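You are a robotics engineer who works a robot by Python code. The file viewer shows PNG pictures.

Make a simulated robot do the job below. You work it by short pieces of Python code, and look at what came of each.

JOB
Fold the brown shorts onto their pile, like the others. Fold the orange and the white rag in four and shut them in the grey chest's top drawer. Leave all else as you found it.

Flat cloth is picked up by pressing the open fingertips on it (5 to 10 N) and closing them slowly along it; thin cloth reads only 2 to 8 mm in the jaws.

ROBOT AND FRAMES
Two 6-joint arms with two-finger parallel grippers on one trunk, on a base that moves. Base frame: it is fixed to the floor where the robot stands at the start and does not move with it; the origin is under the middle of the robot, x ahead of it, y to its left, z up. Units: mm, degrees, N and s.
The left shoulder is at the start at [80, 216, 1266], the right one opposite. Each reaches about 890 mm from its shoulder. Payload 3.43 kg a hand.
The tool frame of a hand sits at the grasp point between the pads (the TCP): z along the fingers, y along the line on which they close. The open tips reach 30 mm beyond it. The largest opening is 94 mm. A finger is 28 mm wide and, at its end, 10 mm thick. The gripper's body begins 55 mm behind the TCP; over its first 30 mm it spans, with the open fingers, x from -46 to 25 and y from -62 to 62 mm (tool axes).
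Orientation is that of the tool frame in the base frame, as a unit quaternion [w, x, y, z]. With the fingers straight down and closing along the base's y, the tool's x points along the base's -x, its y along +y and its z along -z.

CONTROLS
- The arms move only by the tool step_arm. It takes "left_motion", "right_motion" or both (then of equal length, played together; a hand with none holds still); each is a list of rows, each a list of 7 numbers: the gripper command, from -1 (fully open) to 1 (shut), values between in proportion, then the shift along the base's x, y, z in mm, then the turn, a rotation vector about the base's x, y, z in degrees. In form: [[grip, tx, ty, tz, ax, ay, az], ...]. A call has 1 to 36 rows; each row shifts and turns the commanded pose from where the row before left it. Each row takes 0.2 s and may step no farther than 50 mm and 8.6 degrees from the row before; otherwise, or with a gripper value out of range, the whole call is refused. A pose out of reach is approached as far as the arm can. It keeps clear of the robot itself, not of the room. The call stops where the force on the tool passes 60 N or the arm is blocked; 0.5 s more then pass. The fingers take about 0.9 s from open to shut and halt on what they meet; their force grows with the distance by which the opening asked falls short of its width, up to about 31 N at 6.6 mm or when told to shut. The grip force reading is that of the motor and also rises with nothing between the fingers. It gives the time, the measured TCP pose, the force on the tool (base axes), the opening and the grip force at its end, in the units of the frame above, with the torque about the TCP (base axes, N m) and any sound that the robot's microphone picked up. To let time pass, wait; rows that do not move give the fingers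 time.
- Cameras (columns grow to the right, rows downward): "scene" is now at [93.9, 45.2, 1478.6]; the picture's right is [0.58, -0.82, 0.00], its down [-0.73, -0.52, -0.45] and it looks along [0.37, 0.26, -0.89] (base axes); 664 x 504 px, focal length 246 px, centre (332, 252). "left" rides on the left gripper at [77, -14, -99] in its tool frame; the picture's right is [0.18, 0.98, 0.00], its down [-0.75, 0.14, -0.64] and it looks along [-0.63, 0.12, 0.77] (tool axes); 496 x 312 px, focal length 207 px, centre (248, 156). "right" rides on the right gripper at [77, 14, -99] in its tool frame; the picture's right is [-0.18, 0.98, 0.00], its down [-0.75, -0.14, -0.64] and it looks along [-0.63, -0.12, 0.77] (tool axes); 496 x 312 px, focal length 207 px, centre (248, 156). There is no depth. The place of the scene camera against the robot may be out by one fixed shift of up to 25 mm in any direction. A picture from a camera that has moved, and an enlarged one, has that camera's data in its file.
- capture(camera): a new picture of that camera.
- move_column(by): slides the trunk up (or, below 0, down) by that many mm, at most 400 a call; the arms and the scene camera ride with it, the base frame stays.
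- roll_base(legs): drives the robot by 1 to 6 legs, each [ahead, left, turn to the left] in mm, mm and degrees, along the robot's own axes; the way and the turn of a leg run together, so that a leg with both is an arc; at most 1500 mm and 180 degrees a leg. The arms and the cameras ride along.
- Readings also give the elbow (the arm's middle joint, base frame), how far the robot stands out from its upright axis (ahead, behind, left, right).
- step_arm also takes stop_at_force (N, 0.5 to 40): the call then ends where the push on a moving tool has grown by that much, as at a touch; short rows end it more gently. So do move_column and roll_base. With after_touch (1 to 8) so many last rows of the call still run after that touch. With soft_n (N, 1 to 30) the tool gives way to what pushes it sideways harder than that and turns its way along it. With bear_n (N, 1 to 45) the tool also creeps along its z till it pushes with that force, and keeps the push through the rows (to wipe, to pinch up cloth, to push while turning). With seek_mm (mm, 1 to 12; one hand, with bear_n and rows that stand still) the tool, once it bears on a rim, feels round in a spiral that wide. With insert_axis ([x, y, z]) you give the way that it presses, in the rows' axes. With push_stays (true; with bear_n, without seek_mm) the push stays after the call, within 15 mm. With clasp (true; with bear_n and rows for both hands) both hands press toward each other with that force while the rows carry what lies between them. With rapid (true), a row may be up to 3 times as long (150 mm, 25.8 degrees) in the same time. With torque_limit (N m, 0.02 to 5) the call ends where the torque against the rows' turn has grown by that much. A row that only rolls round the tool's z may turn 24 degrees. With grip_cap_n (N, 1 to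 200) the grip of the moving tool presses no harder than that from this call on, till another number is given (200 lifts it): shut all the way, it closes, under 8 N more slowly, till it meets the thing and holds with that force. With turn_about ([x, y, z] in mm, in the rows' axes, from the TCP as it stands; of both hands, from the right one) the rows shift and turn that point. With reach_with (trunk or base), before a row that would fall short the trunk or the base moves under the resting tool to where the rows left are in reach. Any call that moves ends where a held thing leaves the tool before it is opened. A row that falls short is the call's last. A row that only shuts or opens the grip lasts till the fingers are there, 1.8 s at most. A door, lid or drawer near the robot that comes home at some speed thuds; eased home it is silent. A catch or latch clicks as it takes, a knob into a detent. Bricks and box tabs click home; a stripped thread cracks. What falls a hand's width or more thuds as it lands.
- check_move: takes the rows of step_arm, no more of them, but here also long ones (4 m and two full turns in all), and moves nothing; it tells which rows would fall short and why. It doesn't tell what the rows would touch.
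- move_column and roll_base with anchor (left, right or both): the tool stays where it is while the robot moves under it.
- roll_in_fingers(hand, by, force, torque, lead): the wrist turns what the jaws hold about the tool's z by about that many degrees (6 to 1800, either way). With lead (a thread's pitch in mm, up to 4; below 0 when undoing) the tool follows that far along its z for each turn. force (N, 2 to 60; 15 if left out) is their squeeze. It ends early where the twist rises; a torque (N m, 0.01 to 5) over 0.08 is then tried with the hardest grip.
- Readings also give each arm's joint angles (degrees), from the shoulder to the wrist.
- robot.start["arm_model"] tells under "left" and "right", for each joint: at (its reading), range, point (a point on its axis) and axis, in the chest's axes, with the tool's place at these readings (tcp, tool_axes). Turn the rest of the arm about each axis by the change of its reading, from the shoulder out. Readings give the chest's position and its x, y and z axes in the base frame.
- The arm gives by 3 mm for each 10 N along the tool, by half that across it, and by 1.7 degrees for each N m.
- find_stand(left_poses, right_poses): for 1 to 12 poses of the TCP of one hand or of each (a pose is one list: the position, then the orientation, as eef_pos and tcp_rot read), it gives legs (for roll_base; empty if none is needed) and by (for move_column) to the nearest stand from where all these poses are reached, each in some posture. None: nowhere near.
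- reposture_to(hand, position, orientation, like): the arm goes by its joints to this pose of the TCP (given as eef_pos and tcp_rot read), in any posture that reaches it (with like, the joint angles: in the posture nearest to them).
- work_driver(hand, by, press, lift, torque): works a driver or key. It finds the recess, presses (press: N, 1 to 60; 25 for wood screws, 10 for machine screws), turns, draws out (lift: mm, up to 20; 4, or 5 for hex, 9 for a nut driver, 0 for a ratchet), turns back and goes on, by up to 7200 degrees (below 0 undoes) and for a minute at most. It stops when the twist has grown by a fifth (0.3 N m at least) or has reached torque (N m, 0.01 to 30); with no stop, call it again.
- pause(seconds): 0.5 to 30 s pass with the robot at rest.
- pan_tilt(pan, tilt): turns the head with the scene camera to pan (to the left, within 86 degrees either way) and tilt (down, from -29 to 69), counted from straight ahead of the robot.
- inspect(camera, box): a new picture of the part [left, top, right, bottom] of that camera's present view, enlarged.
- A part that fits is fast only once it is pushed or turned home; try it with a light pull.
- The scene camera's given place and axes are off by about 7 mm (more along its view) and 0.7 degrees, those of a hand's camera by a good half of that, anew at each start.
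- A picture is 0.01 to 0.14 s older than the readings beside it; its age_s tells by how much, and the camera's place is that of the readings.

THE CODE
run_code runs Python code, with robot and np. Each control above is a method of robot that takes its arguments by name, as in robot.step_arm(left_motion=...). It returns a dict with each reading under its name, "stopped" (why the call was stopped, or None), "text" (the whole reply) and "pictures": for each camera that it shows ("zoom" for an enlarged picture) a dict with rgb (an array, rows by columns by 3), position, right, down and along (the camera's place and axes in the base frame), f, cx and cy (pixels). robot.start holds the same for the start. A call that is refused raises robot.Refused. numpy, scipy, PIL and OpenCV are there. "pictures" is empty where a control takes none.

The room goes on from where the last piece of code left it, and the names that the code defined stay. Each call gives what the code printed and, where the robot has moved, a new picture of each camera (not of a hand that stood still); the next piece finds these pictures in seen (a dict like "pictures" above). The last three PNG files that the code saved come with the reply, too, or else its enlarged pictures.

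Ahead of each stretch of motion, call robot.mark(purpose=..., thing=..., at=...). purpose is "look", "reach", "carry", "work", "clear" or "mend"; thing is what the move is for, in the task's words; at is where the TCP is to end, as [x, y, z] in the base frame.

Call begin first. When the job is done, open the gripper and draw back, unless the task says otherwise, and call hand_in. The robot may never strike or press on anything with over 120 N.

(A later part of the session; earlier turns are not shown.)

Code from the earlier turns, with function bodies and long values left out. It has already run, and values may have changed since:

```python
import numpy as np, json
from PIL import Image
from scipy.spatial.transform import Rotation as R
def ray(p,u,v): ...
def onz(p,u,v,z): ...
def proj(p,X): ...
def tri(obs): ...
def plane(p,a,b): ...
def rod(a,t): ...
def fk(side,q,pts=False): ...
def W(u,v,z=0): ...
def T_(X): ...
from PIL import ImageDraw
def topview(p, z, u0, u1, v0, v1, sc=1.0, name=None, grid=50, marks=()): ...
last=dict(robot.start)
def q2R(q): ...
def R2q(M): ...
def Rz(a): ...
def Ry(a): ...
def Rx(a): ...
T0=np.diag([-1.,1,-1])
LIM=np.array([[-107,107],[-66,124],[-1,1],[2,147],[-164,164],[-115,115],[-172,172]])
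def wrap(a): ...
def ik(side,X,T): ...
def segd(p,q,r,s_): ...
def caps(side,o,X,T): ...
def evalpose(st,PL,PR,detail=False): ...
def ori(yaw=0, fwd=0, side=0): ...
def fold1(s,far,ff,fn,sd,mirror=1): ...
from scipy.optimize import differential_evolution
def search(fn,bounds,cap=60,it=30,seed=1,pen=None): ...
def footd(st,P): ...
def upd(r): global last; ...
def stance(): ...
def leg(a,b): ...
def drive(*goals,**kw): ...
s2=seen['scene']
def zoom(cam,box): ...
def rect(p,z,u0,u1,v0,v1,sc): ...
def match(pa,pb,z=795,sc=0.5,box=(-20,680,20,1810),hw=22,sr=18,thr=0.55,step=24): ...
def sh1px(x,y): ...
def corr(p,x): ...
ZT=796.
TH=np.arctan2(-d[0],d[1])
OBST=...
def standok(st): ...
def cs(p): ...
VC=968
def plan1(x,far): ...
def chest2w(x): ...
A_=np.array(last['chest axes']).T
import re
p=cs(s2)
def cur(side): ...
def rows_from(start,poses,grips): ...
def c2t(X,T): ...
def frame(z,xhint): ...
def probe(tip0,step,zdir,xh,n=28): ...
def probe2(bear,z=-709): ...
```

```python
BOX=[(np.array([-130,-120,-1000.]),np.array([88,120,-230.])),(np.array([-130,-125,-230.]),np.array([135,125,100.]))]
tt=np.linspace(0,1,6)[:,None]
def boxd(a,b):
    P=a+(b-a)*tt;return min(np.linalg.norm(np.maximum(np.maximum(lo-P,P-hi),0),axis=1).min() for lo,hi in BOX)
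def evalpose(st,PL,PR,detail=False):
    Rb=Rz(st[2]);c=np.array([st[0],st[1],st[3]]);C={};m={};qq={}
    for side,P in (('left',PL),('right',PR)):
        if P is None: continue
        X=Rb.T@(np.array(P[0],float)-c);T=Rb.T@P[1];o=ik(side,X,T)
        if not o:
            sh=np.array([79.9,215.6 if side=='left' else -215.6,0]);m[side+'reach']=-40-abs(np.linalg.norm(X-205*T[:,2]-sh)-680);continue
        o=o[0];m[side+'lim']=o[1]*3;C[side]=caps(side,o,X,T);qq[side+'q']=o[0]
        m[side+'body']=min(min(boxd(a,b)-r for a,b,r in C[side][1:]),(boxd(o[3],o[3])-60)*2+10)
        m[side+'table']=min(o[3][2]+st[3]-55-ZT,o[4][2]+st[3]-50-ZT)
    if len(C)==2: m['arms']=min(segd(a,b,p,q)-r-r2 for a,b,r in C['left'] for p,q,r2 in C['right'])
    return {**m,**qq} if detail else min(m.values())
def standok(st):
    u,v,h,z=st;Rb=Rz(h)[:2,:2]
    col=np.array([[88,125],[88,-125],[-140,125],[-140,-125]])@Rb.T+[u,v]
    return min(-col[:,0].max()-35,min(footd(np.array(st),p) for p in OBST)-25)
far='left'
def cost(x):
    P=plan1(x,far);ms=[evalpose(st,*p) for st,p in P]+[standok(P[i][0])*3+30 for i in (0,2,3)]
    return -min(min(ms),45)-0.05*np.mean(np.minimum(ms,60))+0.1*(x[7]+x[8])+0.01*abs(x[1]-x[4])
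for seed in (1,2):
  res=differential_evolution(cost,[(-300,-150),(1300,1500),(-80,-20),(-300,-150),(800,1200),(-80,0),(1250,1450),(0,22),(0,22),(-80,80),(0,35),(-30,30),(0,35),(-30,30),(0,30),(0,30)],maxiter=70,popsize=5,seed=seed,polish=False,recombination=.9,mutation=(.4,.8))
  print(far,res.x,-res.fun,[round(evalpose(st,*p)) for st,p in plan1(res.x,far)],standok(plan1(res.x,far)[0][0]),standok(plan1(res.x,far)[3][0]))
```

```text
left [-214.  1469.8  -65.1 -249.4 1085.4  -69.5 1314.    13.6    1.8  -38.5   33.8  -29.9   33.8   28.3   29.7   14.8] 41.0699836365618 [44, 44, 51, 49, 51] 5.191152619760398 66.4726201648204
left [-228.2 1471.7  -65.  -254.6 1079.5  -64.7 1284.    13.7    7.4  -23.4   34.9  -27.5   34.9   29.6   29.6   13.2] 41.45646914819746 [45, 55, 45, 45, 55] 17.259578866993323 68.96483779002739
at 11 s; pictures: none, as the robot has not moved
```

```python
from scipy.interpolate import PchipInterpolator, CubicSpline
from scipy.spatial.transform import Slerp
GW={'left':94.,'right':94.}
def g_(w): return float(np.clip(1-2*w/94,-1,1))
def path(wp,step=38,rstep=7.0,ease=True,starts=None,nmin=1):
    """wp: {side:[(X,T,width),...]} equal lengths. returns {side:(poses,widths)}"""
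    K={s_:[(*(starts[s_] if starts else cur(s_)),GW[s_])]+[(np.array(w[0],float),w[1],w[2] if len(w)>2 else None) for w in l] for s_,l in wp.items()}
    n=len(next(iter(K.values())))
    for s_ in K:
        for i in range(1,n):
            X,T,w=K[s_][i];K[s_][i]=(X,K[s_][i-1][1] if T is None else T,K[s_][i-1][2] if w is None else w)
    t=np.r_[0,np.cumsum([max(0.3,max(max(np.linalg.norm(k[i+1][0]-k[i][0])/step,np.degrees(R.from_matrix(k[i+1][1]@k[i][1].T).magnitude())/rstep) for k in K.values())) for i in range(n-1)])]
    N=max(nmin,int(np.ceil(t[-1])))
    while True:
        wts=np.ones(N)
        if ease and N>3: wts[0]=wts[-1]=.5
        ts=np.clip(np.cumsum(wts)/wts.sum()*t[-1],0,t[-1]);out={};ok=True
        for s_,k in K.items():
            Xs=PchipInterpolator(t,np.array([a[0] for a in k]))(ts);Ts=Slerp(t,R.from_matrix([a[1] for a in k]))(ts).as_matrix();ws=np.interp(ts,t,[a[2] for a in k])
            out[s_]=(list(zip(Xs,Ts)),ws);rr=np.array(rows_from(k[0][:2],out[s_][0],ws))
            if np.linalg.norm(rr[:,1:4],axis=1).max()>min(49,step*1.25) or np.linalg.norm(rr[:,4:],axis=1).max()>8.5: ok=False
        if ok: return out
        N+=1
def margins(P,st=None):
    st=stance() if st is None else st;n=len(next(iter(P.values()))[0]);o=[]
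    for i in range(n):
        pp=[P[s_][0][i] if s_ in P else cur(s_) for s_ in('left','right')];m=evalpose(st,*pp,True);m={k:v for k,v in m.items() if not k.endswith('q')};k=min(m,key=m.get);o.append((round(m[k]),k))
    return o
def state():
    for s_ in('left','right'):
        X,T=cur(s_);print(s_,'X',X,'z',np.round(T[:,2],2).tolist(),'y',np.round(T[:,1],2).tolist(),'F',last[s_+'_ft_force'],'w',last[s_+'_gripper_width'],'gf',last[s_+'_finger_force'],'q',np.round(last[s_+'_joint angles']))
def mkrows(P): return {s_+'_motion':rows_from(cur(s_),P[s_][0],[g_(w) for w in P[s_][1]]) for s_ in P}
def check(P):
    rows=mkrows(P);n=len(next(iter(rows.values())))
    if n>36:
        k=int(np.ceil(n/36));idx=list(range(n-1,-1,-k))[::-1]
        rows=mkrows({s_:([P[s_][0][i] for i in idx],[P[s_][1][i] for i in idx]) for s_ in P})
    r=robot.check_move(**rows);return r['text']
def play(P,force=False,hold=0,**kw):
    c=check(P)
    if 'fall short' in c and not force and 'no row' not in c.lower(): print('NOT RUN:',c,margins(P));raise RuntimeError('short')
    rows=mkrows(P)
    for k in rows: rows[k]+=[[rows[k][-1][0],0,0,0,0,0,0]]*hold
    n=len(next(iter(rows.values())));nc=int(np.ceil(n/36));sz=int(np.ceil(n/nc))
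    for i in range(0,n,sz):
        r=upd(robot.step_arm(**{k:v[i:i+sz] for k,v in rows.items()},**kw))
        if r['stopped']: print('STOPPED',r['stopped']);break
    for s_ in P: GW[s_]=P[s_][1][-1]
    ex={k:v for k,v in r.items() if k not in robot.start and k!='pictures'}
    if ex: print(ex)
    return r
def go(left=None,right=None,step=38,rstep=7.0,nmin=1,**kw):
    wp={s_:l for s_,l in(('left',left),('right',right)) if l is not None}
    return play(path(wp,step,rstep,nmin=nmin),**kw)
def f1(s_):
    c=np.cos(np.pi*s_);sn=np.sin(np.pi*s_)
    a=(np.array([562-6*sn,VC+163*c,ZT+33+10*s_+110*sn]),ori(0,np.interp(s_,[0,.45,1],[14,32,25]),np.interp(s_,[0,.45,1],[0,-18,25])))
    b=(np.array([137+6*sn,VC+280*c,ZT+33+10*s_+170*sn]),ori(0,np.interp(s_,[0,.45,1],[10,30,15]),np.interp(s_,[0,.45,1],[0,20,25])))
    return a,b
SA=np.array([-212,1445,-65,1295.]);SB=np.array([-222,1090,-65,1295.])
for s_ in np.linspace(0,1,11): print(round(s_,2),round(evalpose(SA,*f1(s_))),round(evalpose(SB,*f1(s_))))
print(evalpose(SA,*f1(0),True),standok(SA),standok(SB))
def arcpts(a,b,n=8):
    l=leg(a,b);o=[]
    for f_ in np.linspace(0,1,n+1)[1:]:
        th=np.radians(l[2]*f_);d=np.array(l[:2])*f_
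        if abs(th)>1e-4: d=np.array([[np.sin(th),-(1-np.cos(th))],[1-np.cos(th),np.sin(th)]])/th@d
        o.append(np.r_[np.array(a[:2])+Rz(a[2])[:2,:2]@d,a[2]+l[2]*f_,a[3]])
    return o
for p in arcpts(stance(),SA): print(p,round(standok(p)))
```

```text
0.0 23 -110
0.1 33 -110
0.2 25 -110
0.3 19 -92
0.4 22 -58
0.5 27 16
0.6 -67 22
0.7 -126 20
0.8 -183 27
0.9 -233 40
1.0 -274 59
{'leftlim': np.float64(98.45239561516586), 'leftbody': np.float64(249.69959392226707), 'lefttable': np.float64(181.9106238865793), 'rightlim': np.float64(51.50199197015522), 'rightbody': np.float64(22.76392021387352), 'righttable': np.float64(117.97613572291402), 'arms': np.float64(52.060730357942504), 'leftq': array([ 31.1,  44. ,   0. ,  46.8,  -7.9, -79.3,  34.6]), 'rightq': array([-61. ,  20.7,   0. ,  87.1,   0.7, -97.8,  -3.9])} 14.578264032643446 36.521119587237195
[-415.5  959.   -10.1 1385.6] 272
[-416.6 1037.2  -17.9 1385.6] 259
[-407.1 1114.8  -25.8 1385.6] 238
[-387.  1190.3  -33.6 1385.6] 209
[-356.8 1262.4  -41.5 1385.6] 173
[-317.  1329.7  -49.3 1385.6] 130
[-268.5 1391.   -57.2 1385.6] 81
[-212.  1445.   -65.  1385.6] 15
at 11 s; pictures: none, as the robot has not moved
```

```python
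SA=np.array([-216,1448,-65,1300.]);SB=np.array([-222,1090,-65,1300.])
def rel(stA,stB,P):
    "pose P as held at stance stA -> the same arm posture at stance stB"
    Rb=Rz(stB[2]-stA[2]);a=np.array([stA[0],stA[1],stA[3]]);b=np.array([stB[0],stB[1],stB[3]])
    return b+Rb@(np.array(P[0],float)-a),Rb@P[1]
PLg=(np.array([566,1143,ZT+33+50]),ori(0,14));PRg=(np.array([138,1260,ZT+33+50]),ori(0,10))
st=stance();a=rel(SA,st,PLg);b=rel(SA,st,PRg);print(a[0],b[0],cur('left')[0],cur('right')[0])
def mid(P,Q,f=.5,d=(0,0,0)): return P[0]+(Q[0]-P[0])*f+np.array(d,float),Slerp([0,1],R.from_matrix([P[1],Q[1]]))(f).as_matrix()
P=path({'left':[(*mid(cur('left'),a,.3,(0,0,50)),80),(*a,50)],'right':[(*mid(cur('right'),b,.3,(15,0,0)),80),(*b,50)]})
print(margins(P),check(P))
```

```text
[ 225.4 1437.4  964.6] [ -74.6 1110.4  964.6] [ -91.7 1219.9  860.1] [-85.4 889.4 915.3]
[(2, 'rightlim'), (4, 'rightlim'), (4, 'leftlim'), (0, 'rightbody'), (-2, 'rightbody'), (1, 'rightbody'), (10, 'rightbody'), (17, 'rightbody'), (21, 'rightbody'), (25, 'rightbody'), (27, 'rightbody')] right hand would fall short: row 8, 9, 10, 11 (row 8: the arm would meet the robot's body; short by 14.0 mm and 4.0 degrees; no clear posture reaches the last pose from here; it does with the base 0.0 mm ahead and 100.0 to the left; it does with the tool turned by [5.0, 14.0, 3.0] degrees about the base axes; with reach_with the robot looks for a place from which the rows are in reach)
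at 11 s; pictures: scene
```

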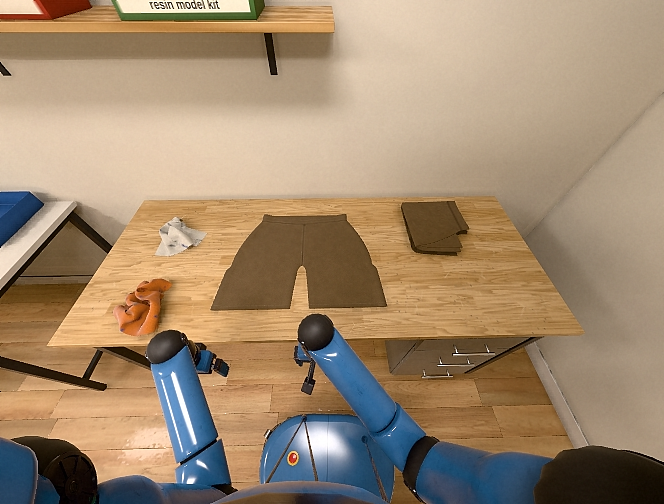

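```python
def qsweep(side,qs):
    oth='left' if side=='right' else 'right';sg=1 if oth=='left' else -1
    P=[c2t(*fk(side,q)) for q in qs];Po=[c2t([330,sg*620,-560],Rz(sg*40)@T0)]*len(P)
    r=robot.check_move(**{side+'_motion':rows_from(cur(side),P,[-1]*len(P)),oth+'_motion':rows_from(cur(oth),Po,[-1]*len(P))})
    m=re.search(side+r' hand would fall short.*?\(row (\d+): ([^;]*); short by ([\d.]+)',r['text'])
    return (qs[int(m[1])-1],m[2],m[3]) if m else 'free'
for q2 in (-20,-10,0,10,20,30,40,50):
  for fa in (75,105):
    q4=fa-q2
    qs=[np.array([-20,0,0,100,0,-90,20.])]+[np.array([q1,q2,0,q4,0,-fa+10,0.]) for q1 in range(-16,-100,-3)]
    print(q2,fa,qsweep('right',qs))
for q1 in (15,30,45,60,80):
    qs=[np.array([0,20,0,80,0,-90,0.])]+[np.array([q1,q2,0,90-q2,0,-80,0.]) for q2 in range(20,-50,-3)]
    print('out',q1,qsweep('right',qs))
```

```text
-20 75 (array([-64., -20.,   0.,  95.,   0., -65.,   0.]), "the arm would meet the robot's body", '6.0')
-20 105 (array([-64., -20.,   0., 125.,   0., -95.,   0.]), "the arm would meet the robot's body", '7.0')
-10 75 (array([-64., -10.,   0.,  85.,   0., -65.,   0.]), "the arm would meet the robot's body", '9.0')
-10 105 (array([-64., -10.,   0., 115.,   0., -95.,   0.]), "the arm would meet the robot's body", '10.0')
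0 75 (array([-61.,   0.,   0.,  75.,   0., -65.,   0.]), "the arm would meet the robot's body", '6.0')
0 105 (array([-61.,   0.,   0., 105.,   0., -95.,   0.]), "the arm would meet the robot's body", '6.0')
10 75 (array([-58.,  10.,   0.,  65.,   0., -65.,   0.]), "the arm would meet the robot's body", '8.0')
10 105 (array([-58.,  10.,   0.,  95.,   0., -95.,   0.]), "the arm would meet the robot's body", '9.0')
20 75 (array([-58.,  20.,   0.,  55.,   0., -65.,   0.]), "the arm would meet the robot's body", '9.0')
20 105 (array([-58.,  20.,   0.,  85.,   0., -95.,   0.]), "the arm would meet the robot's body", '9.0')
30 75 (array([-58.,  30.,   0.,  45.,   0., -65.,   0.]), "the arm would meet the robot's body", '10.0')
30 105 (array([-58.,  30.,   0.,  75.,   0., -95.,   0.]), "the arm would meet the robot's body", '10.0')
40 75 (array([-58.,  40.,   0.,  35.,   0., -65.,   0.]), "the arm would meet the robot's body", '10.0')
40 105 (array([-58.,  40.,   0.,  65.,   0., -95.,   0.]), "the arm would meet the robot's body", '11.0')
50 75 (array([-55.,  50.,   0.,  25.,   0., -65.,   0.]), "the arm would meet the robot's body", '7.0')
50 105 (array([-55.,  50.,   0.,  55.,   0., -95.,   0.]), "the arm would meet the robot's body", '7.0')
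out 15 (array([ 15., -37.,   0., 127.,   0., -80.,   0.]), "the arm would meet the robot's body", '11.0')
out 30 (array([ 30., -19.,   0., 109.,   0., -80.,   0.]), "the arm would meet the robot's body", '6.0')
out 45 (array([ 45., -16.,   0., 106.,   0., -80.,   0.]), "the arm would meet the robot's body", '14.0')
out 60 (array([ 60., -16.,   0., 106.,   0., -80.,   0.]), "the arm would meet the robot's body", '21.0')
out 80 (array([ 80., -16.,   0., 106.,   0., -80.,   0.]), "the arm would meet the robot's body", '14.0')
at 11 s; pictures: scene
```

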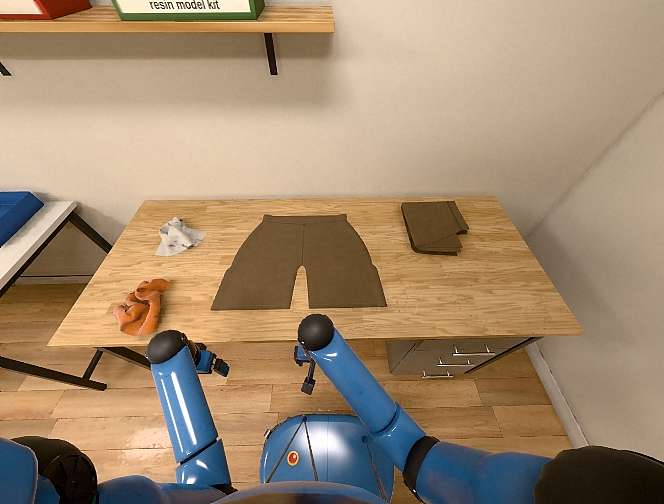

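```python
LIM[0,0]=-56
def f1(s_,x):
    c=np.cos(np.pi*s_);sn=np.sin(np.pi*s_);k=[0,.5,1]
    a=(np.array([566-6*sn,VC+163*c,ZT+33+10*s_+110*sn]),ori(0,np.interp(s_,k,x[0:3]),np.interp(s_,k,[0,x[6],25])))
    b=(np.array([138+6*sn,VC+280*c,ZT+33+10*s_+170*sn]),ori(0,np.interp(s_,k,x[3:6]),np.interp(s_,k,[0,x[7],25])))
    return a,b
def plan1(x):
    A=np.r_[x[0:3],x[6]];B=np.r_[x[3:6],x[6]];y=x[7:]
    g=f1(0,y);g=[(g[0][0]+[0,13,0],g[0][1]),(g[1][0]+[0,13,0],g[1][1])]
    return [(A,g),(A,f1(.25,y)),(A,f1(.5,y)),(B,f1(.5,y)),(B,f1(.75,y)),(B,f1(1,y))]
def cost(x):
    P=plan1(x);ms=[evalpose(st,*p) for st,p in P]+[standok(P[i][0])*3+10 for i in (0,3)]
    return -min(min(ms),25)-0.05*np.mean(np.minimum(ms,60))+0.15*(x[7]+x[10])+0.01*abs(x[1]-x[4])-0.1*x[13]
for seed in (1,2):
  res=differential_evolution(cost,[(-300,-150),(1300,1550),(-80,-20),(-300,-150),(800,1200),(-80,0),(1250,1450),(0,25),(10,38),(0,35),(0,25),(0,38),(0,35),(-30,20),(-20,30)],maxiter=80,popsize=5,seed=seed,polish=False,recombination=.9,mutation=(.4,.8))
  print(res.x,-res.fun,[round(evalpose(st,*p)) for st,p in plan1(res.x)],standok(plan1(res.x)[0][0]),standok(plan1(res.x)[3][0]))
  print(evalpose(plan1(res.x)[0][0],*plan1(res.x)[0][1],True))
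```

```text
[-204.4 1482.4  -53.6 -186.7 1199.2  -73.2 1290.7   19.4   38.    32.    12.7   38.    33.9  -29.6   28.6] 9.91134789792401 [19, 19, 22, 19, 52, 27] 8.841675716188732 6.599302171151237
{'leftlim': np.float64(19.591389723816818), 'leftbody': np.float64(261.6512160803141), 'lefttable': np.float64(176.38765984078054), 'rightlim': np.float64(19.118283761381008), 'rightbody': np.float64(19.216306703511137), 'righttable': np.float64(94.27083827351157), 'arms': np.float64(108.40136249584057), 'leftq': array([ 13.7,  57.2,   0. ,  20.5, -13.8, -63.3,  44.5]), 'rightq': array([-49.6,  12.7,   0. ,  99.1,   0.9, -99.1,  -3.7])}
[-189.8 1473.8  -54.3 -182.5 1188.4  -72.2 1294.4   11.7   38.    34.3   10.4   37.6   20.8  -18.3   26. ] 7.163886119809808 [14, 15, 15, 16, 36, 51] 1.5749214479814668 1.5595686043804164
{'leftlim': np.float64(21.514211774807897), 'leftbody': np.float64(265.8967241813672), 'lefttable': np.float64(183.759065717456), 'rightlim': np.float64(14.063310752423384), 'rightbody': np.float64(14.129227511062396), 'righttable': np.float64(96.51752048979324), 'arms': np.float64(115.41491925869033), 'leftq': array([ 15.9,  57.3,   0. ,  21.2,  -7.7, -69.4,  40.6]), 'rightq': array([ -51.3,   12. ,    0. ,   99.7,    0.6, -101.4,   -2.9])}
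at 11 s; pictures: none, as the robot has not moved
```

```python
def planA(x):
    A=x[:4];g=((np.array([564,1144,ZT+33]),ori(0,x[4])),(np.array([136,1261,ZT+33]),ori(0,x[5])))
    g2=((np.array([564,1144,ZT+83]),ori(0,x[4])),(np.array([136,1261,ZT+83]),ori(0,x[5])))
    up=((np.array([558,1085,ZT+128]),ori(0,x[6],0)),(np.array([142,1125,ZT+205]),ori(0,x[7],10)))
    return [(A,g),(A,g2),(A,up)]
def cost(x):
    P=planA(x);ms=[evalpose(st,*p) for st,p in P]+[standok(P[0][0])*3]
    return -min(min(ms),30)-0.05*np.mean(np.minimum(ms,60))+0.3*(x[4]+x[5])+0.05*(x[6]+x[7])
for seed in (1,2):
  res=differential_evolution(cost,[(-300,-150),(1300,1550),(-80,-20),(1250,1450),(0,25),(0,25),(10,35),(10,35)],maxiter=60,popsize=8,seed=seed,polish=False,recombination=.9,mutation=(.4,.8))
  print(res.x,-res.fun,[round(evalpose(st,*p)) for st,p in planA(res.x)],standok(res.x[:4]),[round(footd(res.x[:4],p)) for p in OBST[:3]])
  print(evalpose(res.x[:4],*planA(res.x)[0][1],True))
```

```text
[-195.8 1476.7  -52.5 1319.7   22.     7.    22.1   31.9] 8.654960859906954 [19, 19, 27] 6.64285953030701 [32, 67, 60]
{'leftlim': np.float64(19.154953278813885), 'leftbody': np.float64(249.58106917174644), 'lefttable': np.float64(173.12777557935976), 'rightlim': np.float64(18.986907567696313), 'rightbody': np.float64(19.002914517087575), 'righttable': np.float64(123.13547621203543), 'arms': np.float64(98.5121069842539), 'leftq': array([ 11.6,  54.3,   0. ,  20.4, -16.6, -58.9,  47.5]), 'rightq': array([ -49.7,   12.6,    0. ,   94.5,    0.3, -100.2,   -2.7])}
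[-206.7 1487.9  -54.1 1277.3   17.7   14.3   19.9   34.8] 8.91497663169983 [20, 20, 20] 6.772452526042368 [32, 68, 59]
{'leftlim': np.float64(20.419917670944272), 'leftbody': np.float64(266.2374909797603), 'lefttable': np.float64(178.3026738924366), 'rightlim': np.float64(20.221099662091632), 'rightbody': np.float64(20.334704117644108), 'righttable': np.float64(81.18663044006723), 'arms': np.float64(112.24013487117406), 'leftq': array([ 14.3,  58.5,   0. ,  20.8, -12.3, -66. ,  43.5]), 'rightq': array([-49.3,  12.8,   0. , 101.2,   1.2, -99.8,  -4.5])}
at 11 s; pictures: none, as the robot has not moved
```

```python
_ik=ik
def ik(side,X,T):
    out=[]
    for q,mg,sh,el,w in _ik(side,X,T):
        m=np.minimum(q-LIM[:,0],LIM[:,1]-q);m[2]=99;m[3]=min(147-q[3],(684-np.linalg.norm(w-sh))/3)
        if q[0]>20: m[1]=min(m[1],q[1]+14)
        out.append((q,m.min(),sh,el,w))
    return sorted(out,key=lambda o:abs(o[0][4])+(500 if o[1]<0 else 0))
def ori(yaw=0,fwd=0,side=0): return Rx(side)@Rz(yaw)@Ry(-fwd)@T0
def planA(x):
    A=x[:4];oL=ori(x[8],x[4]);oR=ori(x[9],x[5])
    g=((np.array([560,1144,ZT+33]),oL),(np.array([136,1261,ZT+33]),oR))
    g2=((np.array([560,1144,ZT+83]),oL),(np.array([136,1261,ZT+83]),oR))
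    up=((np.array([555,1085,ZT+128]),ori(x[8],x[6],0)),(np.array([142,1125,ZT+205]),ori(x[9],x[7],10)))
    return [(A,g),(A,g2),(A,up)]
def cost(x):
    P=planA(x);ms=[evalpose(st,*p) for st,p in P]+[standok(P[0][0])*3+5]
    return -min(min(ms),25)-0.05*np.mean(np.minimum(ms,60))+0.3*(x[4]+x[5])+0.05*(x[6]+x[7])+0.05*(abs(x[8])+abs(x[9]))
for seed in (1,2):
  res=differential_evolution(cost,[(-300,-150),(1300,1550),(-80,-20),(1200,1450),(0,28),(0,28),(10,38),(10,35),(-25,0),(0,20)],maxiter=70,popsize=8,seed=seed,polish=False,recombination=.9,mutation=(.4,.8))
  print(res.x,-res.fun,[round(evalpose(st,*p)) for st,p in planA(res.x)],standok(res.x[:4]),[round(footd(res.x[:4],p)) for p in OBST[:3]])
  print(evalpose(res.x[:4],*planA(res.x)[0][1],True))
```

```text
[-210.9 1488.8  -53.7 1294.7   27.2   13.1   26.9   34.9  -20.9   11.6] 9.557618390305723 [25, 25, 25] 9.95885723996728 [35, 71, 62]
{'leftlim': np.float64(24.997842124462863), 'leftbody': np.float64(220.6272851879409), 'lefttable': np.float64(165.27422496405347), 'rightlim': np.float64(24.997928476791508), 'rightbody': np.float64(25.057614216635173), 'righttable': np.float64(99.71592920078683), 'arms': np.float64(85.53699283093914), 'leftq': array([ 14.7,  44.2,   0. ,  43.6,  -9.3, -62. ,  20.6]), 'rightq': array([-47.7,  13.4,   0. ,  97.3,   4. , -98.2, -16.6])}
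[-212.8 1493.8  -53.6 1288.4   27.4   13.7   27.3   34.8  -24.6    4.3] 9.401695002965814 [25, 25, 25] 8.497958975979245 [33, 69, 61]
{'leftlim': np.float64(24.989110555883144), 'leftbody': np.float64(223.0406121914831), 'lefttable': np.float64(165.01833381630377), 'rightlim': np.float64(25.041813802246224), 'rightbody': np.float64(24.992747010789444), 'righttable': np.float64(93.38858528156481), 'arms': np.float64(87.20301870191787), 'leftq': array([ 14.8,  44.7,   0. ,  43.6,  -7.3, -61.9,  16.1]), 'rightq': array([-47.7,  13.4,   0. ,  98.4,   2.4, -98.3,  -9.6])}
at 11 s; pictures: none, as the robot has not moved
```

```python
SA=np.array([-205,1478,-53,1292.])
oL=ori(-18,25);oR=ori(5,12)
PLg=(np.array([560,1146,ZT+33+45]),oL);PRg=(np.array([136,1261,ZT+33+45]),oR)
print(evalpose(SA,PLg,PRg,True),standok(SA))
st=stance();a=rel(SA,st,PLg);b=rel(SA,st,PRg);print(a[0],b[0])
P=path({'left':[(*mid(cur('left'),a,.3,(15,0,35)),80),(*a,50)],'right':[(*mid(cur('right'),b,.3,(25,0,-8)),80),(*b,50)]})
print(margins(P),check(P))
robot.mark(purpose='reach',thing='the brown shorts, left waist and hem corners',at=list(W(136,1261,ZT+33)))
play(P);state()
r=drive(SA+[-45,-35,3,0])
r=upd(robot.pan_tilt(pan=32,tilt=60))
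state()
```

```text
{'leftlim': np.float64(47.26036411522227), 'leftbody': np.float64(214.73084367349878), 'lefttable': np.float64(200.10127700953558), 'rightlim': np.float64(20.02769406801061), 'rightbody': np.float64(27.67086911188568), 'righttable': np.float64(100.14266563220178), 'arms': np.float64(69.12306759963965), 'leftq': array([ 14.2,  42.8,   0. ,  55.4,  -8.9, -74.8,  21.3]), 'rightq': array([ -49.3,   14.8,    0. ,  104.5,    1.9, -107.5,   -7.9])} 12.547754871705607
[ 337.3 1264.2  967.6] [ -20.  1008.5  967.6]
[(3, 'leftlim'), (6, 'rightlim'), (9, 'rightlim'), (11, 'rightlim'), (14, 'rightlim'), (14, 'rightbody'), (15, 'rightbody'), (17, 'rightbody'), (19, 'rightbody'), (22, 'rightbody'), (21, 'rightlim'), (20, 'rightlim')] every row is in reach
{"left joints allow a turn about the tool's z of": [190.0, -150.0], "right joints allow a turn about the tool's z of": [180.0, -160.0]}
left X [ 337.1 1262.8  968.7] z [0.36, 0.23, -0.9] y [-0.54, 0.84, 0.0] F [-1.3, 2.6, 0.8] w 49.0 gf 0.1 q [ 14.  43.   0.  56.  -9. -75.  21.]
right X [ -20.8 1007.8  967.9] z [0.12, 0.17, -0.98] y [-0.82, 0.57, 0.0] F [-1.3, 0.2, -0.7] w 49.0 gf 0.1 q [ -49.   15.    0.  104.    2. -108.   -8.]
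legs [[-113.  590.  -48.]] stopped None stance [-251.6 1442.8  -49.2 1385.6] [8.0, 1426.1, -42.4] [10.8, 1425.4, 1385.6] [760.0, 360.0, 460.0, 350.0]
left X [ 532.6 1161.5  968. ] z [0.41, -0.1, -0.91] y [0.25, 0.97, -0.0] F [0.5, 1.9, 1.3] w 49.0 gf 0.0 q [ 14.  43.   0.  56.  -9. -75.  21.]
right X [ 102.2 1247.8  967.5] z [0.2, 0.03, -0.98] y [-0.15, 0.99, 0.0] F [-2.1, 0.5, -0.9] w 49.0 gf 0.0 q [ -49.   15.    0.  104.    2. -108.   -8.]
at 19 s; pictures: scene, right, left
```

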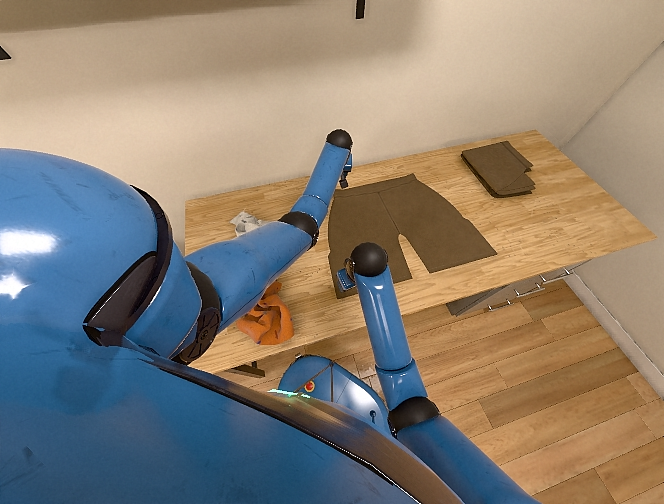

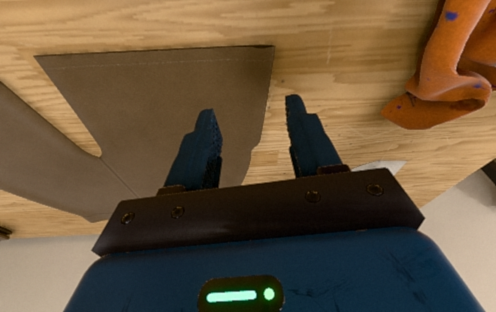

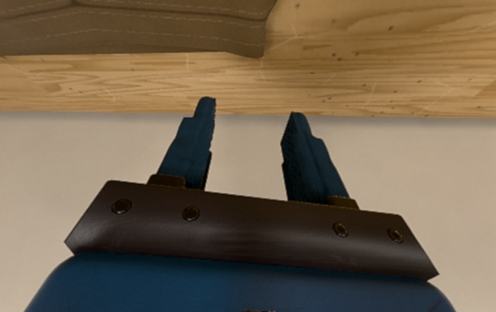

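```python
s3=seen['scene'];s3['head']=np.degrees(TH)+stance()[2];L3=seen['left'];R3=seen['right']
print('R hem outer',T_(onz(R3,275,46,ZT+7)),'inner',T_(onz(R3,34,56,ZT+5)),'crotch',T_(onz(R3,101,156,ZT+6)))
print('L waist',T_(onz(L3,263,57,ZT+12)),'far edge',T_(onz(L3,240,113,ZT)),T_(onz(L3,400,118,ZT)))
zz=zoom('scene',[220,330,400,440]);zz['head']=s3['head']
Image.fromarray(zz['rgb']).save('a.png')
topview(cs(s3),ZT+5,-50,750,0,1800,0.6,'b.png',grid=100)
print('leg foot',T_(onz(cs(s3),264,372,0)))
S3a=zoom('scene',[310,150,520,310]);S3b=zoom('scene',[440,120,660,280]);S3a['head']=S3b['head']=s3['head']
topview(cs(S3a),ZT+7,0,700,620,1380,1.2,'c.png')
```

```text
R hem outer [ 114.8 1285.   803. ] inner [ 112.9 1007.7  801. ] crotch [294.4 978.2 802. ]
L waist [ 595.6 1161.8  808. ] far edge [ 722.7 1117.5  796. ] [ 730.2 1392.6  796. ]
leg foot [  60.3 1732.4   -0. ]
at 19 s; pictures: a.png, b.png, c.png
```

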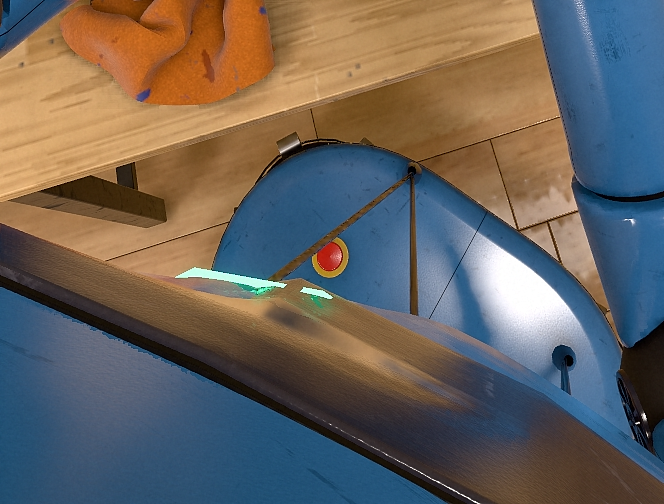

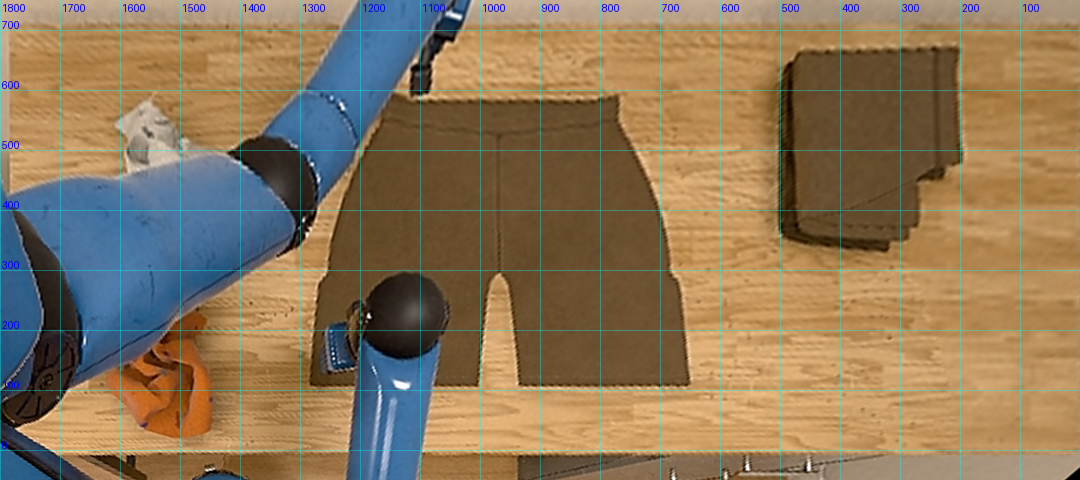

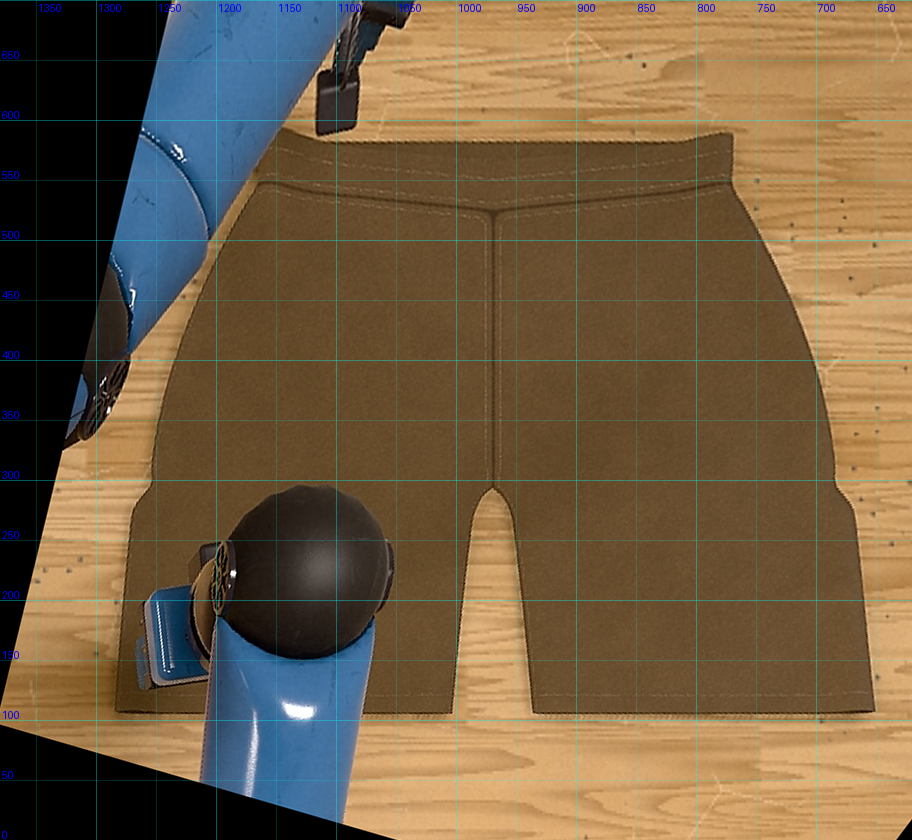

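```python
CB=np.array([2.,-2,0]);VC=972
r=drive(SA)
r=upd(robot.move_column(by=-94))
print(stance());state()
```

```text
legs [[ 1. 60. -4.]] stopped None stance [-202.4 1479.4  -53.  1385.5] [53.1, 1468.1, -45.9] [55.3, 1467.6, 1385.5] [760.0, 370.0, 460.0, 350.0]
[-205.  1478.3  -53.1 1291.2]
left X [ 559.9 1145.8  874.8] z [0.4, -0.13, -0.9] y [0.31, 0.95, -0.0] F [0.8, 2.1, 0.6] w 49.0 gf 0.0 q [ 14.  43.   0.  56.  -9. -75.  21.]
right X [ 136.6 1261.6  873.8] z [0.2, 0.02, -0.98] y [-0.08, 1.0, 0.0] F [-0.1, 0.7, -0.9] w 49.0 gf 0.0 q [ -49.   15.    0.  104.    2. -108.   -8.]
at 23 s; pictures: scene, right, left
```

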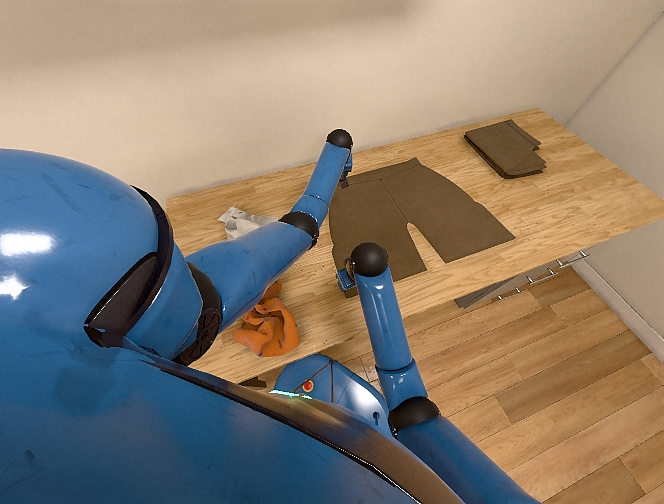

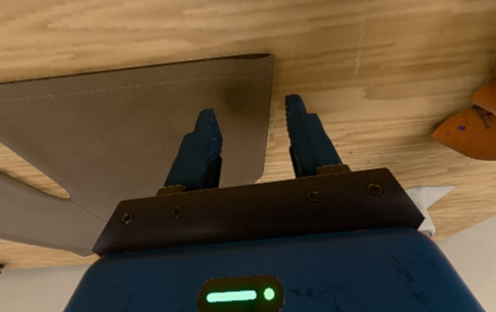

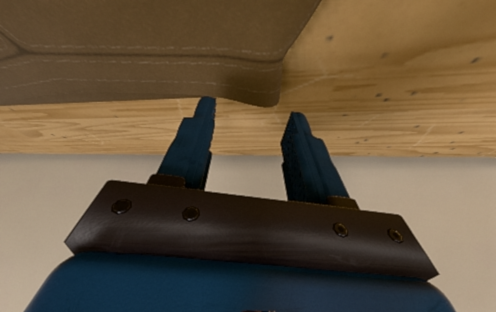

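```python
L4=seen['left'];R4=seen['right']
def overlay(p,X,T,w,name,sc=2,extra=()):
    I=Image.fromarray(p['rgb']).resize((p['rgb'].shape[1]*sc,p['rgb'].shape[0]*sc),Image.LANCZOS);d=ImageDraw.Draw(I)
    for sg in(1,-1):
        pts=[proj(p,W(*(np.array(X)+T@[x,sg*y,30])))*sc for x,y in((-14,w/2),(14,w/2),(14,w/2+10),(-14,w/2+10))]
        d.polygon([tuple(a) for a in pts],outline='lime')
    for e in extra:
        x,y=proj(p,W(*e))*sc;d.ellipse([x-3,y-3,x+3,y+3],outline='red')
    I.save(name)
overlay(L4,[558,1144,ZT+35],oL,49,'a.png');overlay(R4,[135,1262,ZT+35],oR,49,'b.png')
X,e=tri([(R3,275,46),(R4,274,54.5)]);print(T_(X),e)
X,e=tri([(L3,263,57),(L4,277,107)]);print(T_(X),e)
print(T_(onz(R4,274,54.5,ZT+8)),T_(onz(L4,277,107,ZT+15)),T_(onz(L4,283,61,ZT+8)))
```

```text
[ 116.9 1285.9  798.9] [array([0.2, 0.2]), array([-0.4, -0.3])]
[ 583.1 1162.2  823.6] [array([-0.5,  0. ]), array([ 0.7, -0.1])]
[ 114.7 1285.7  804. ] [ 598.8 1161.1  811. ] [ 555.8 1166.2  804. ]
at 23 s; pictures: a.png, b.png
```

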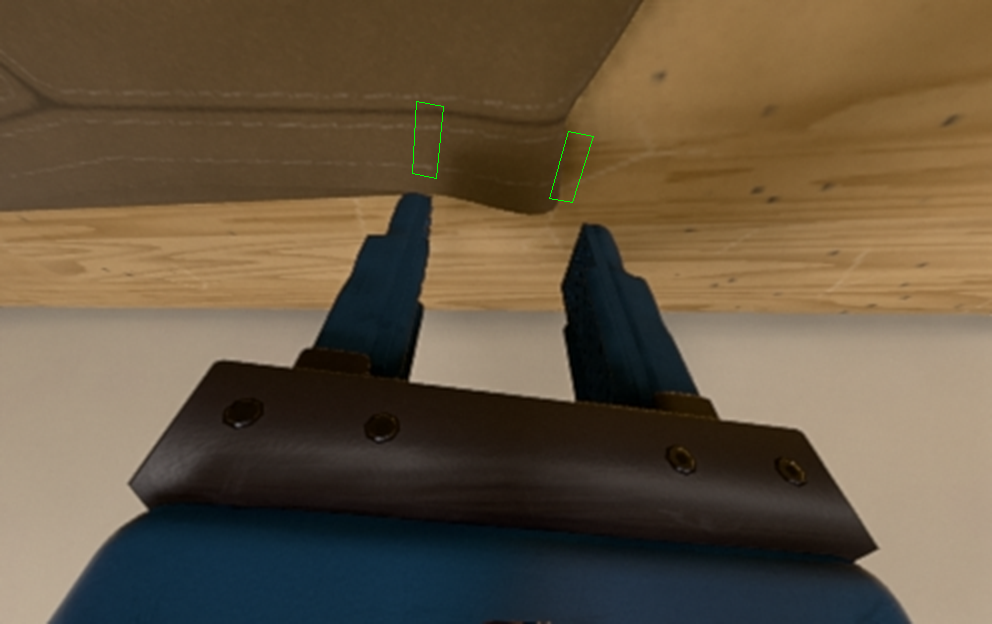

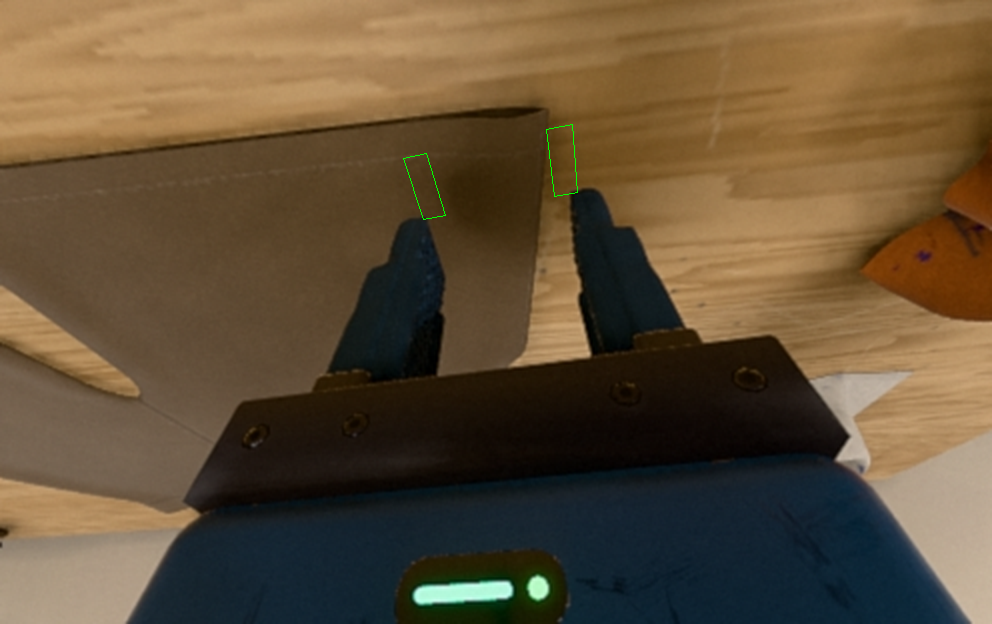

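```python
go(left=[([556,1148,ZT+44],oL,50)],right=[([136,1263,ZT+43],oR,50)],step=15)
state()
def still(sides,n,w=None): return {s_+'_motion':[[g_(GW[s_] if w is None else w),0,0,0,0,0,0]]*n for s_ in sides}
r=upd(robot.step_arm(**still(('left','right'),6),bear_n=8));print(r['text']);state()
```

```text
{"left joints allow a turn about the tool's z of": [190.0, -150.0], "right joints allow a turn about the tool's z of": [180.0, -160.0]}
left X [ 556.  1149.1  839.2] z [0.4, -0.13, -0.91] y [0.31, 0.95, 0.0] F [0.9, 0.7, 1.7] w 49.0 gf 0.1 q [ 14.  42.   0.  52.  -9. -70.  22.]
right X [ 135.7 1262.9  839. ] z [0.2, 0.02, -0.98] y [-0.08, 1.0, 0.0] F [-0.5, 1.0, -1.0] w 49.0 gf 0.0 q [ -50.   13.    0.  100.    2. -102.   -8.]
time_s: 25.4
left_eef_pos: [849.6, 1229.7, 835.6]
left_tcp_rot: [0.217, 0.096, 0.971, -0.024]
left_ft_force: [-2.3, 2.5, 7.0]
left_mean force: [-0.47, 1.66, 4.12]
left_moment: [-0.06, 0.16, 0.08]
left_gripper_width: 49.0
left_finger_force: 0.1
left_joint angles: [14.4, 42.4, 0.0, 49.0, -9.0, -67.9, 22.2]
left_elbow: [495.0, 1415.0, 1049.0]
right_eef_pos: [417.7, 1293.1, 834.1]
right_tcp_rot: [0.103, -0.1, 0.99, 0.008]
right_ft_force: [-1.5, 0.9, 7.6]
right_mean force: [-1.14, 0.87, 4.78]
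right_moment: [0.07, -0.06, 0.39]
right_gripper_width: 49.0
right_finger_force: 0.0
right_joint angles: [-49.7, 13.1, 0.0, 99.4, 1.4, -100.8, -7.6]
right_elbow: [71.0, 1266.0, 947.0]
left joints allow a turn about the tool's z of: [190.0, -150.0]
right joints allow a turn about the tool's z of: [180.0, -160.0]
trunk travel left (down, up): [-623.0, 217.0]
robot x, y, heading: [52.6, 1467.7, -45.9]
stands out: [760.0, 370.0, 450.0, 350.0]
chest position: [50.8, 1466.7, 1291.3]
chest axes: [[0.6924, -0.7215, 0.0014], [0.7215, 0.6924, 0.0007], [-0.0015, 0.0006, 1.0]]
head pan, tilt: [32.0, 60.1]
left X [ 557.6 1147.8  835.6] z [0.4, -0.14, -0.9] y [0.31, 0.95, -0.0] F [-2.3, 2.5, 7.0] w 49.0 gf 0.1 q [ 14.  42.   0.  49.  -9. -68.  22.]
right X [ 136.5 1262.6  834.1] z [0.21, 0.01, -0.98] y [-0.08, 1.0, -0.0] F [-1.5, 0.9, 7.6] w 49.0 gf 0.0 q [ -50.   13.    0.   99.    1. -101.   -8.]
at 25 s; pictures: scene, right, left
```

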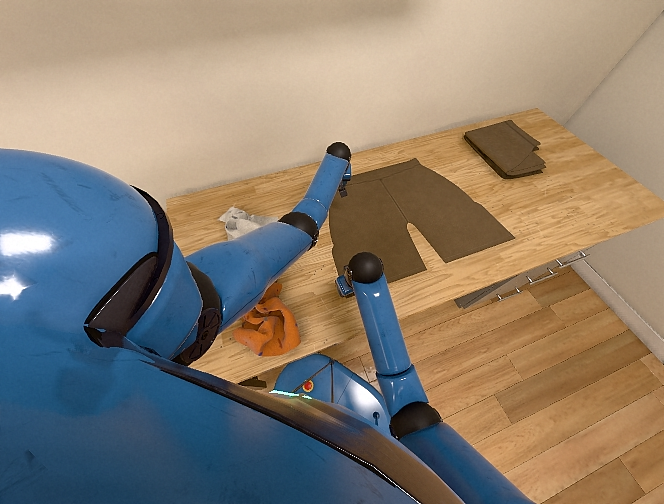

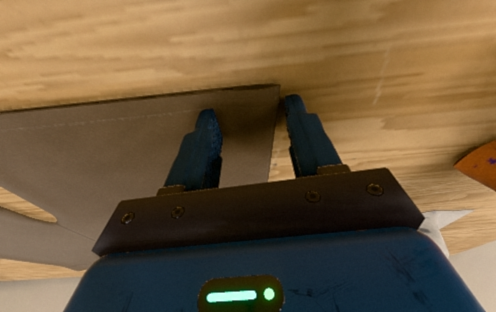

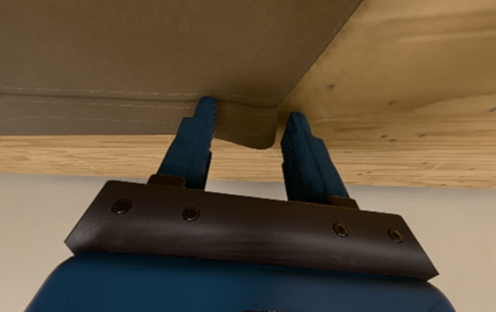

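```python
def pinch(sides,shift=None,n=9,bear=8,hold=3):
    Rt=Rz(np.degrees(TH));kw={}
    for s_ in sides:
        d=Rt@np.array(shift[s_],float)/n if shift and s_ in shift else np.zeros(3)
        kw[s_+'_motion']=[[g_(w),*map(float,d),0,0,0] for w in np.linspace(GW[s_],0,n+1)[1:]]+[[1,0,0,0,0,0,0]]*hold;GW[s_]=0.
    r=upd(robot.step_arm(**kw,bear_n=bear));print(r['stopped']);state();return r
r=pinch(('left','right'),{'left':-12*oL[:,1],'right':-12*oR[:,1]})
a=zoom('left',[170,70,330,200]);b=zoom('right',[170,60,330,190])
```

```text
None
left X [ 555.  1137.1  835.8] z [0.41, -0.13, -0.9] y [0.31, 0.95, -0.0] F [0.3, 4.3, 8.8] w 8.2 gf 12.8 q [ 13.  44.   0.  46. -10. -67.  24.]
right X [ 138.7 1252.2  834.5] z [0.22, 0.02, -0.98] y [-0.08, 1.0, -0.0] F [0.0, 1.7, 8.4] w 5.0 gf 4.6 q [ -48.   13.    0.   99.    2. -100.   -9.]
at 28 s; pictures: scene, right, left, 119_zoom.png, 120_zoom.png
```

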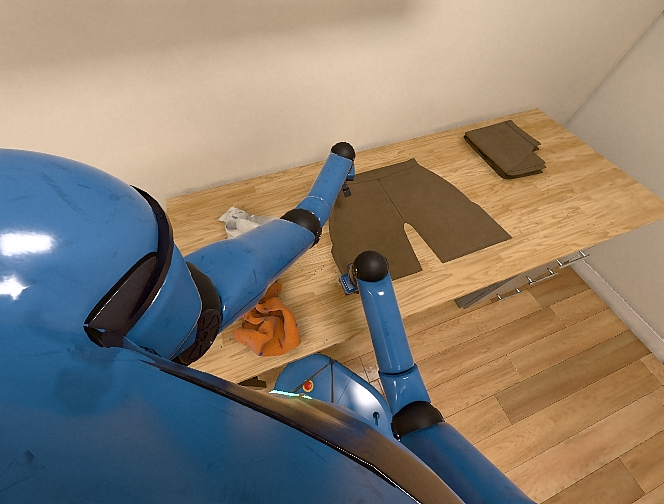

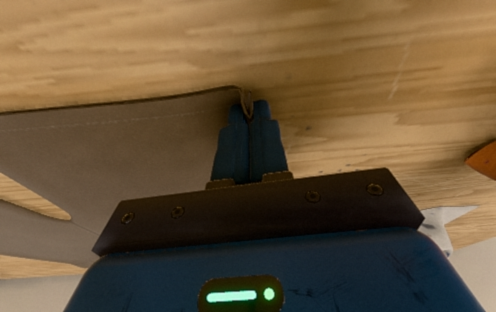

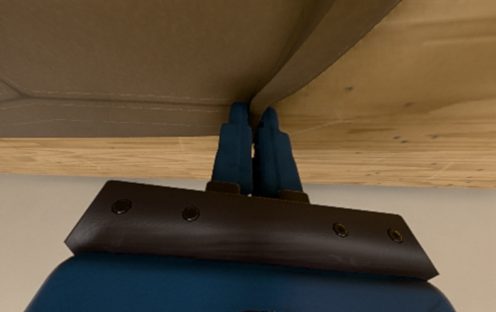

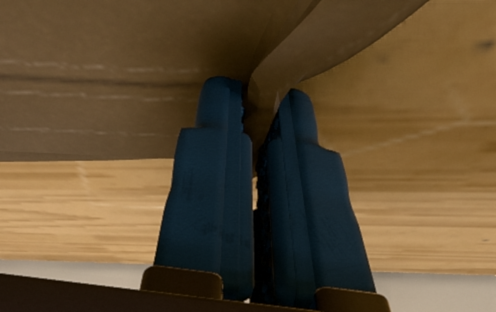

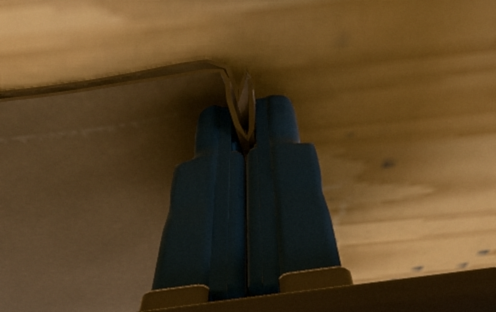

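```python
def szoom(u0,u1,v0,v1,z=None,zs=None):
    p=robot.capture(camera='scene')['pictures']['scene'];z=ZT if z is None else z
    px=proj(cs(p),np.array([W(u,v,h) for u in(u0,u1) for v in (v0,v1) for h in (zs or (z,))]));lo=np.maximum(px.min(0),0);hi=np.minimum(px.max(0),[664,504])
    q=zoom('scene',[*lo,*hi]);q['head']=np.degrees(TH)+stance()[2];return cs(q)
def top(u0,u1,v0,v1,z,name,sc=None,marks=()):
    q=szoom(u0,u1,v0,v1,z);sc=sc or min(950/(v1-v0),850/(u1-u0));topview(q,z,u0,u1,v0,v1,sc,name,marks=marks);return q
top(50,650,620,1320,ZT+7,'a.png',1.3)
robot.mark(purpose='work',thing='the brown shorts: fold the left leg onto the right',at=list(W(142,1125,ZT+205)))
go(left=[([555,1130,ZT+75],ori(-18,27),0),([553,1088,ZT+128],ori(-18,30),0)],right=[([139,1238,ZT+95],ori(5,18,3),0),([143,1130,ZT+200],ori(8,32,10),0)],step=22)
state()
```

```text
{"left joints allow a turn about the tool's z of": [190.0, -140.0], "right joints allow a turn about the tool's z of": [190.0, -150.0]}
left X [ 553.6 1087.5  919.5] z [0.47, -0.15, -0.87] y [0.31, 0.95, 0.0] F [-0.2, 1.7, 0.2] w 7.8 gf 11.4 q [  9.  48.   0.  53. -13. -74.  26.]
right X [ 143.2 1128.5  991.3] z [0.51, 0.22, -0.83] y [-0.14, 0.97, 0.17] F [-0.6, 0.7, -1.3] w 4.7 gf 3.5 q [ -24.   21.    0.  113.   28. -110.  -19.]
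at 31 s; pictures: scene, right, left, a.png
```

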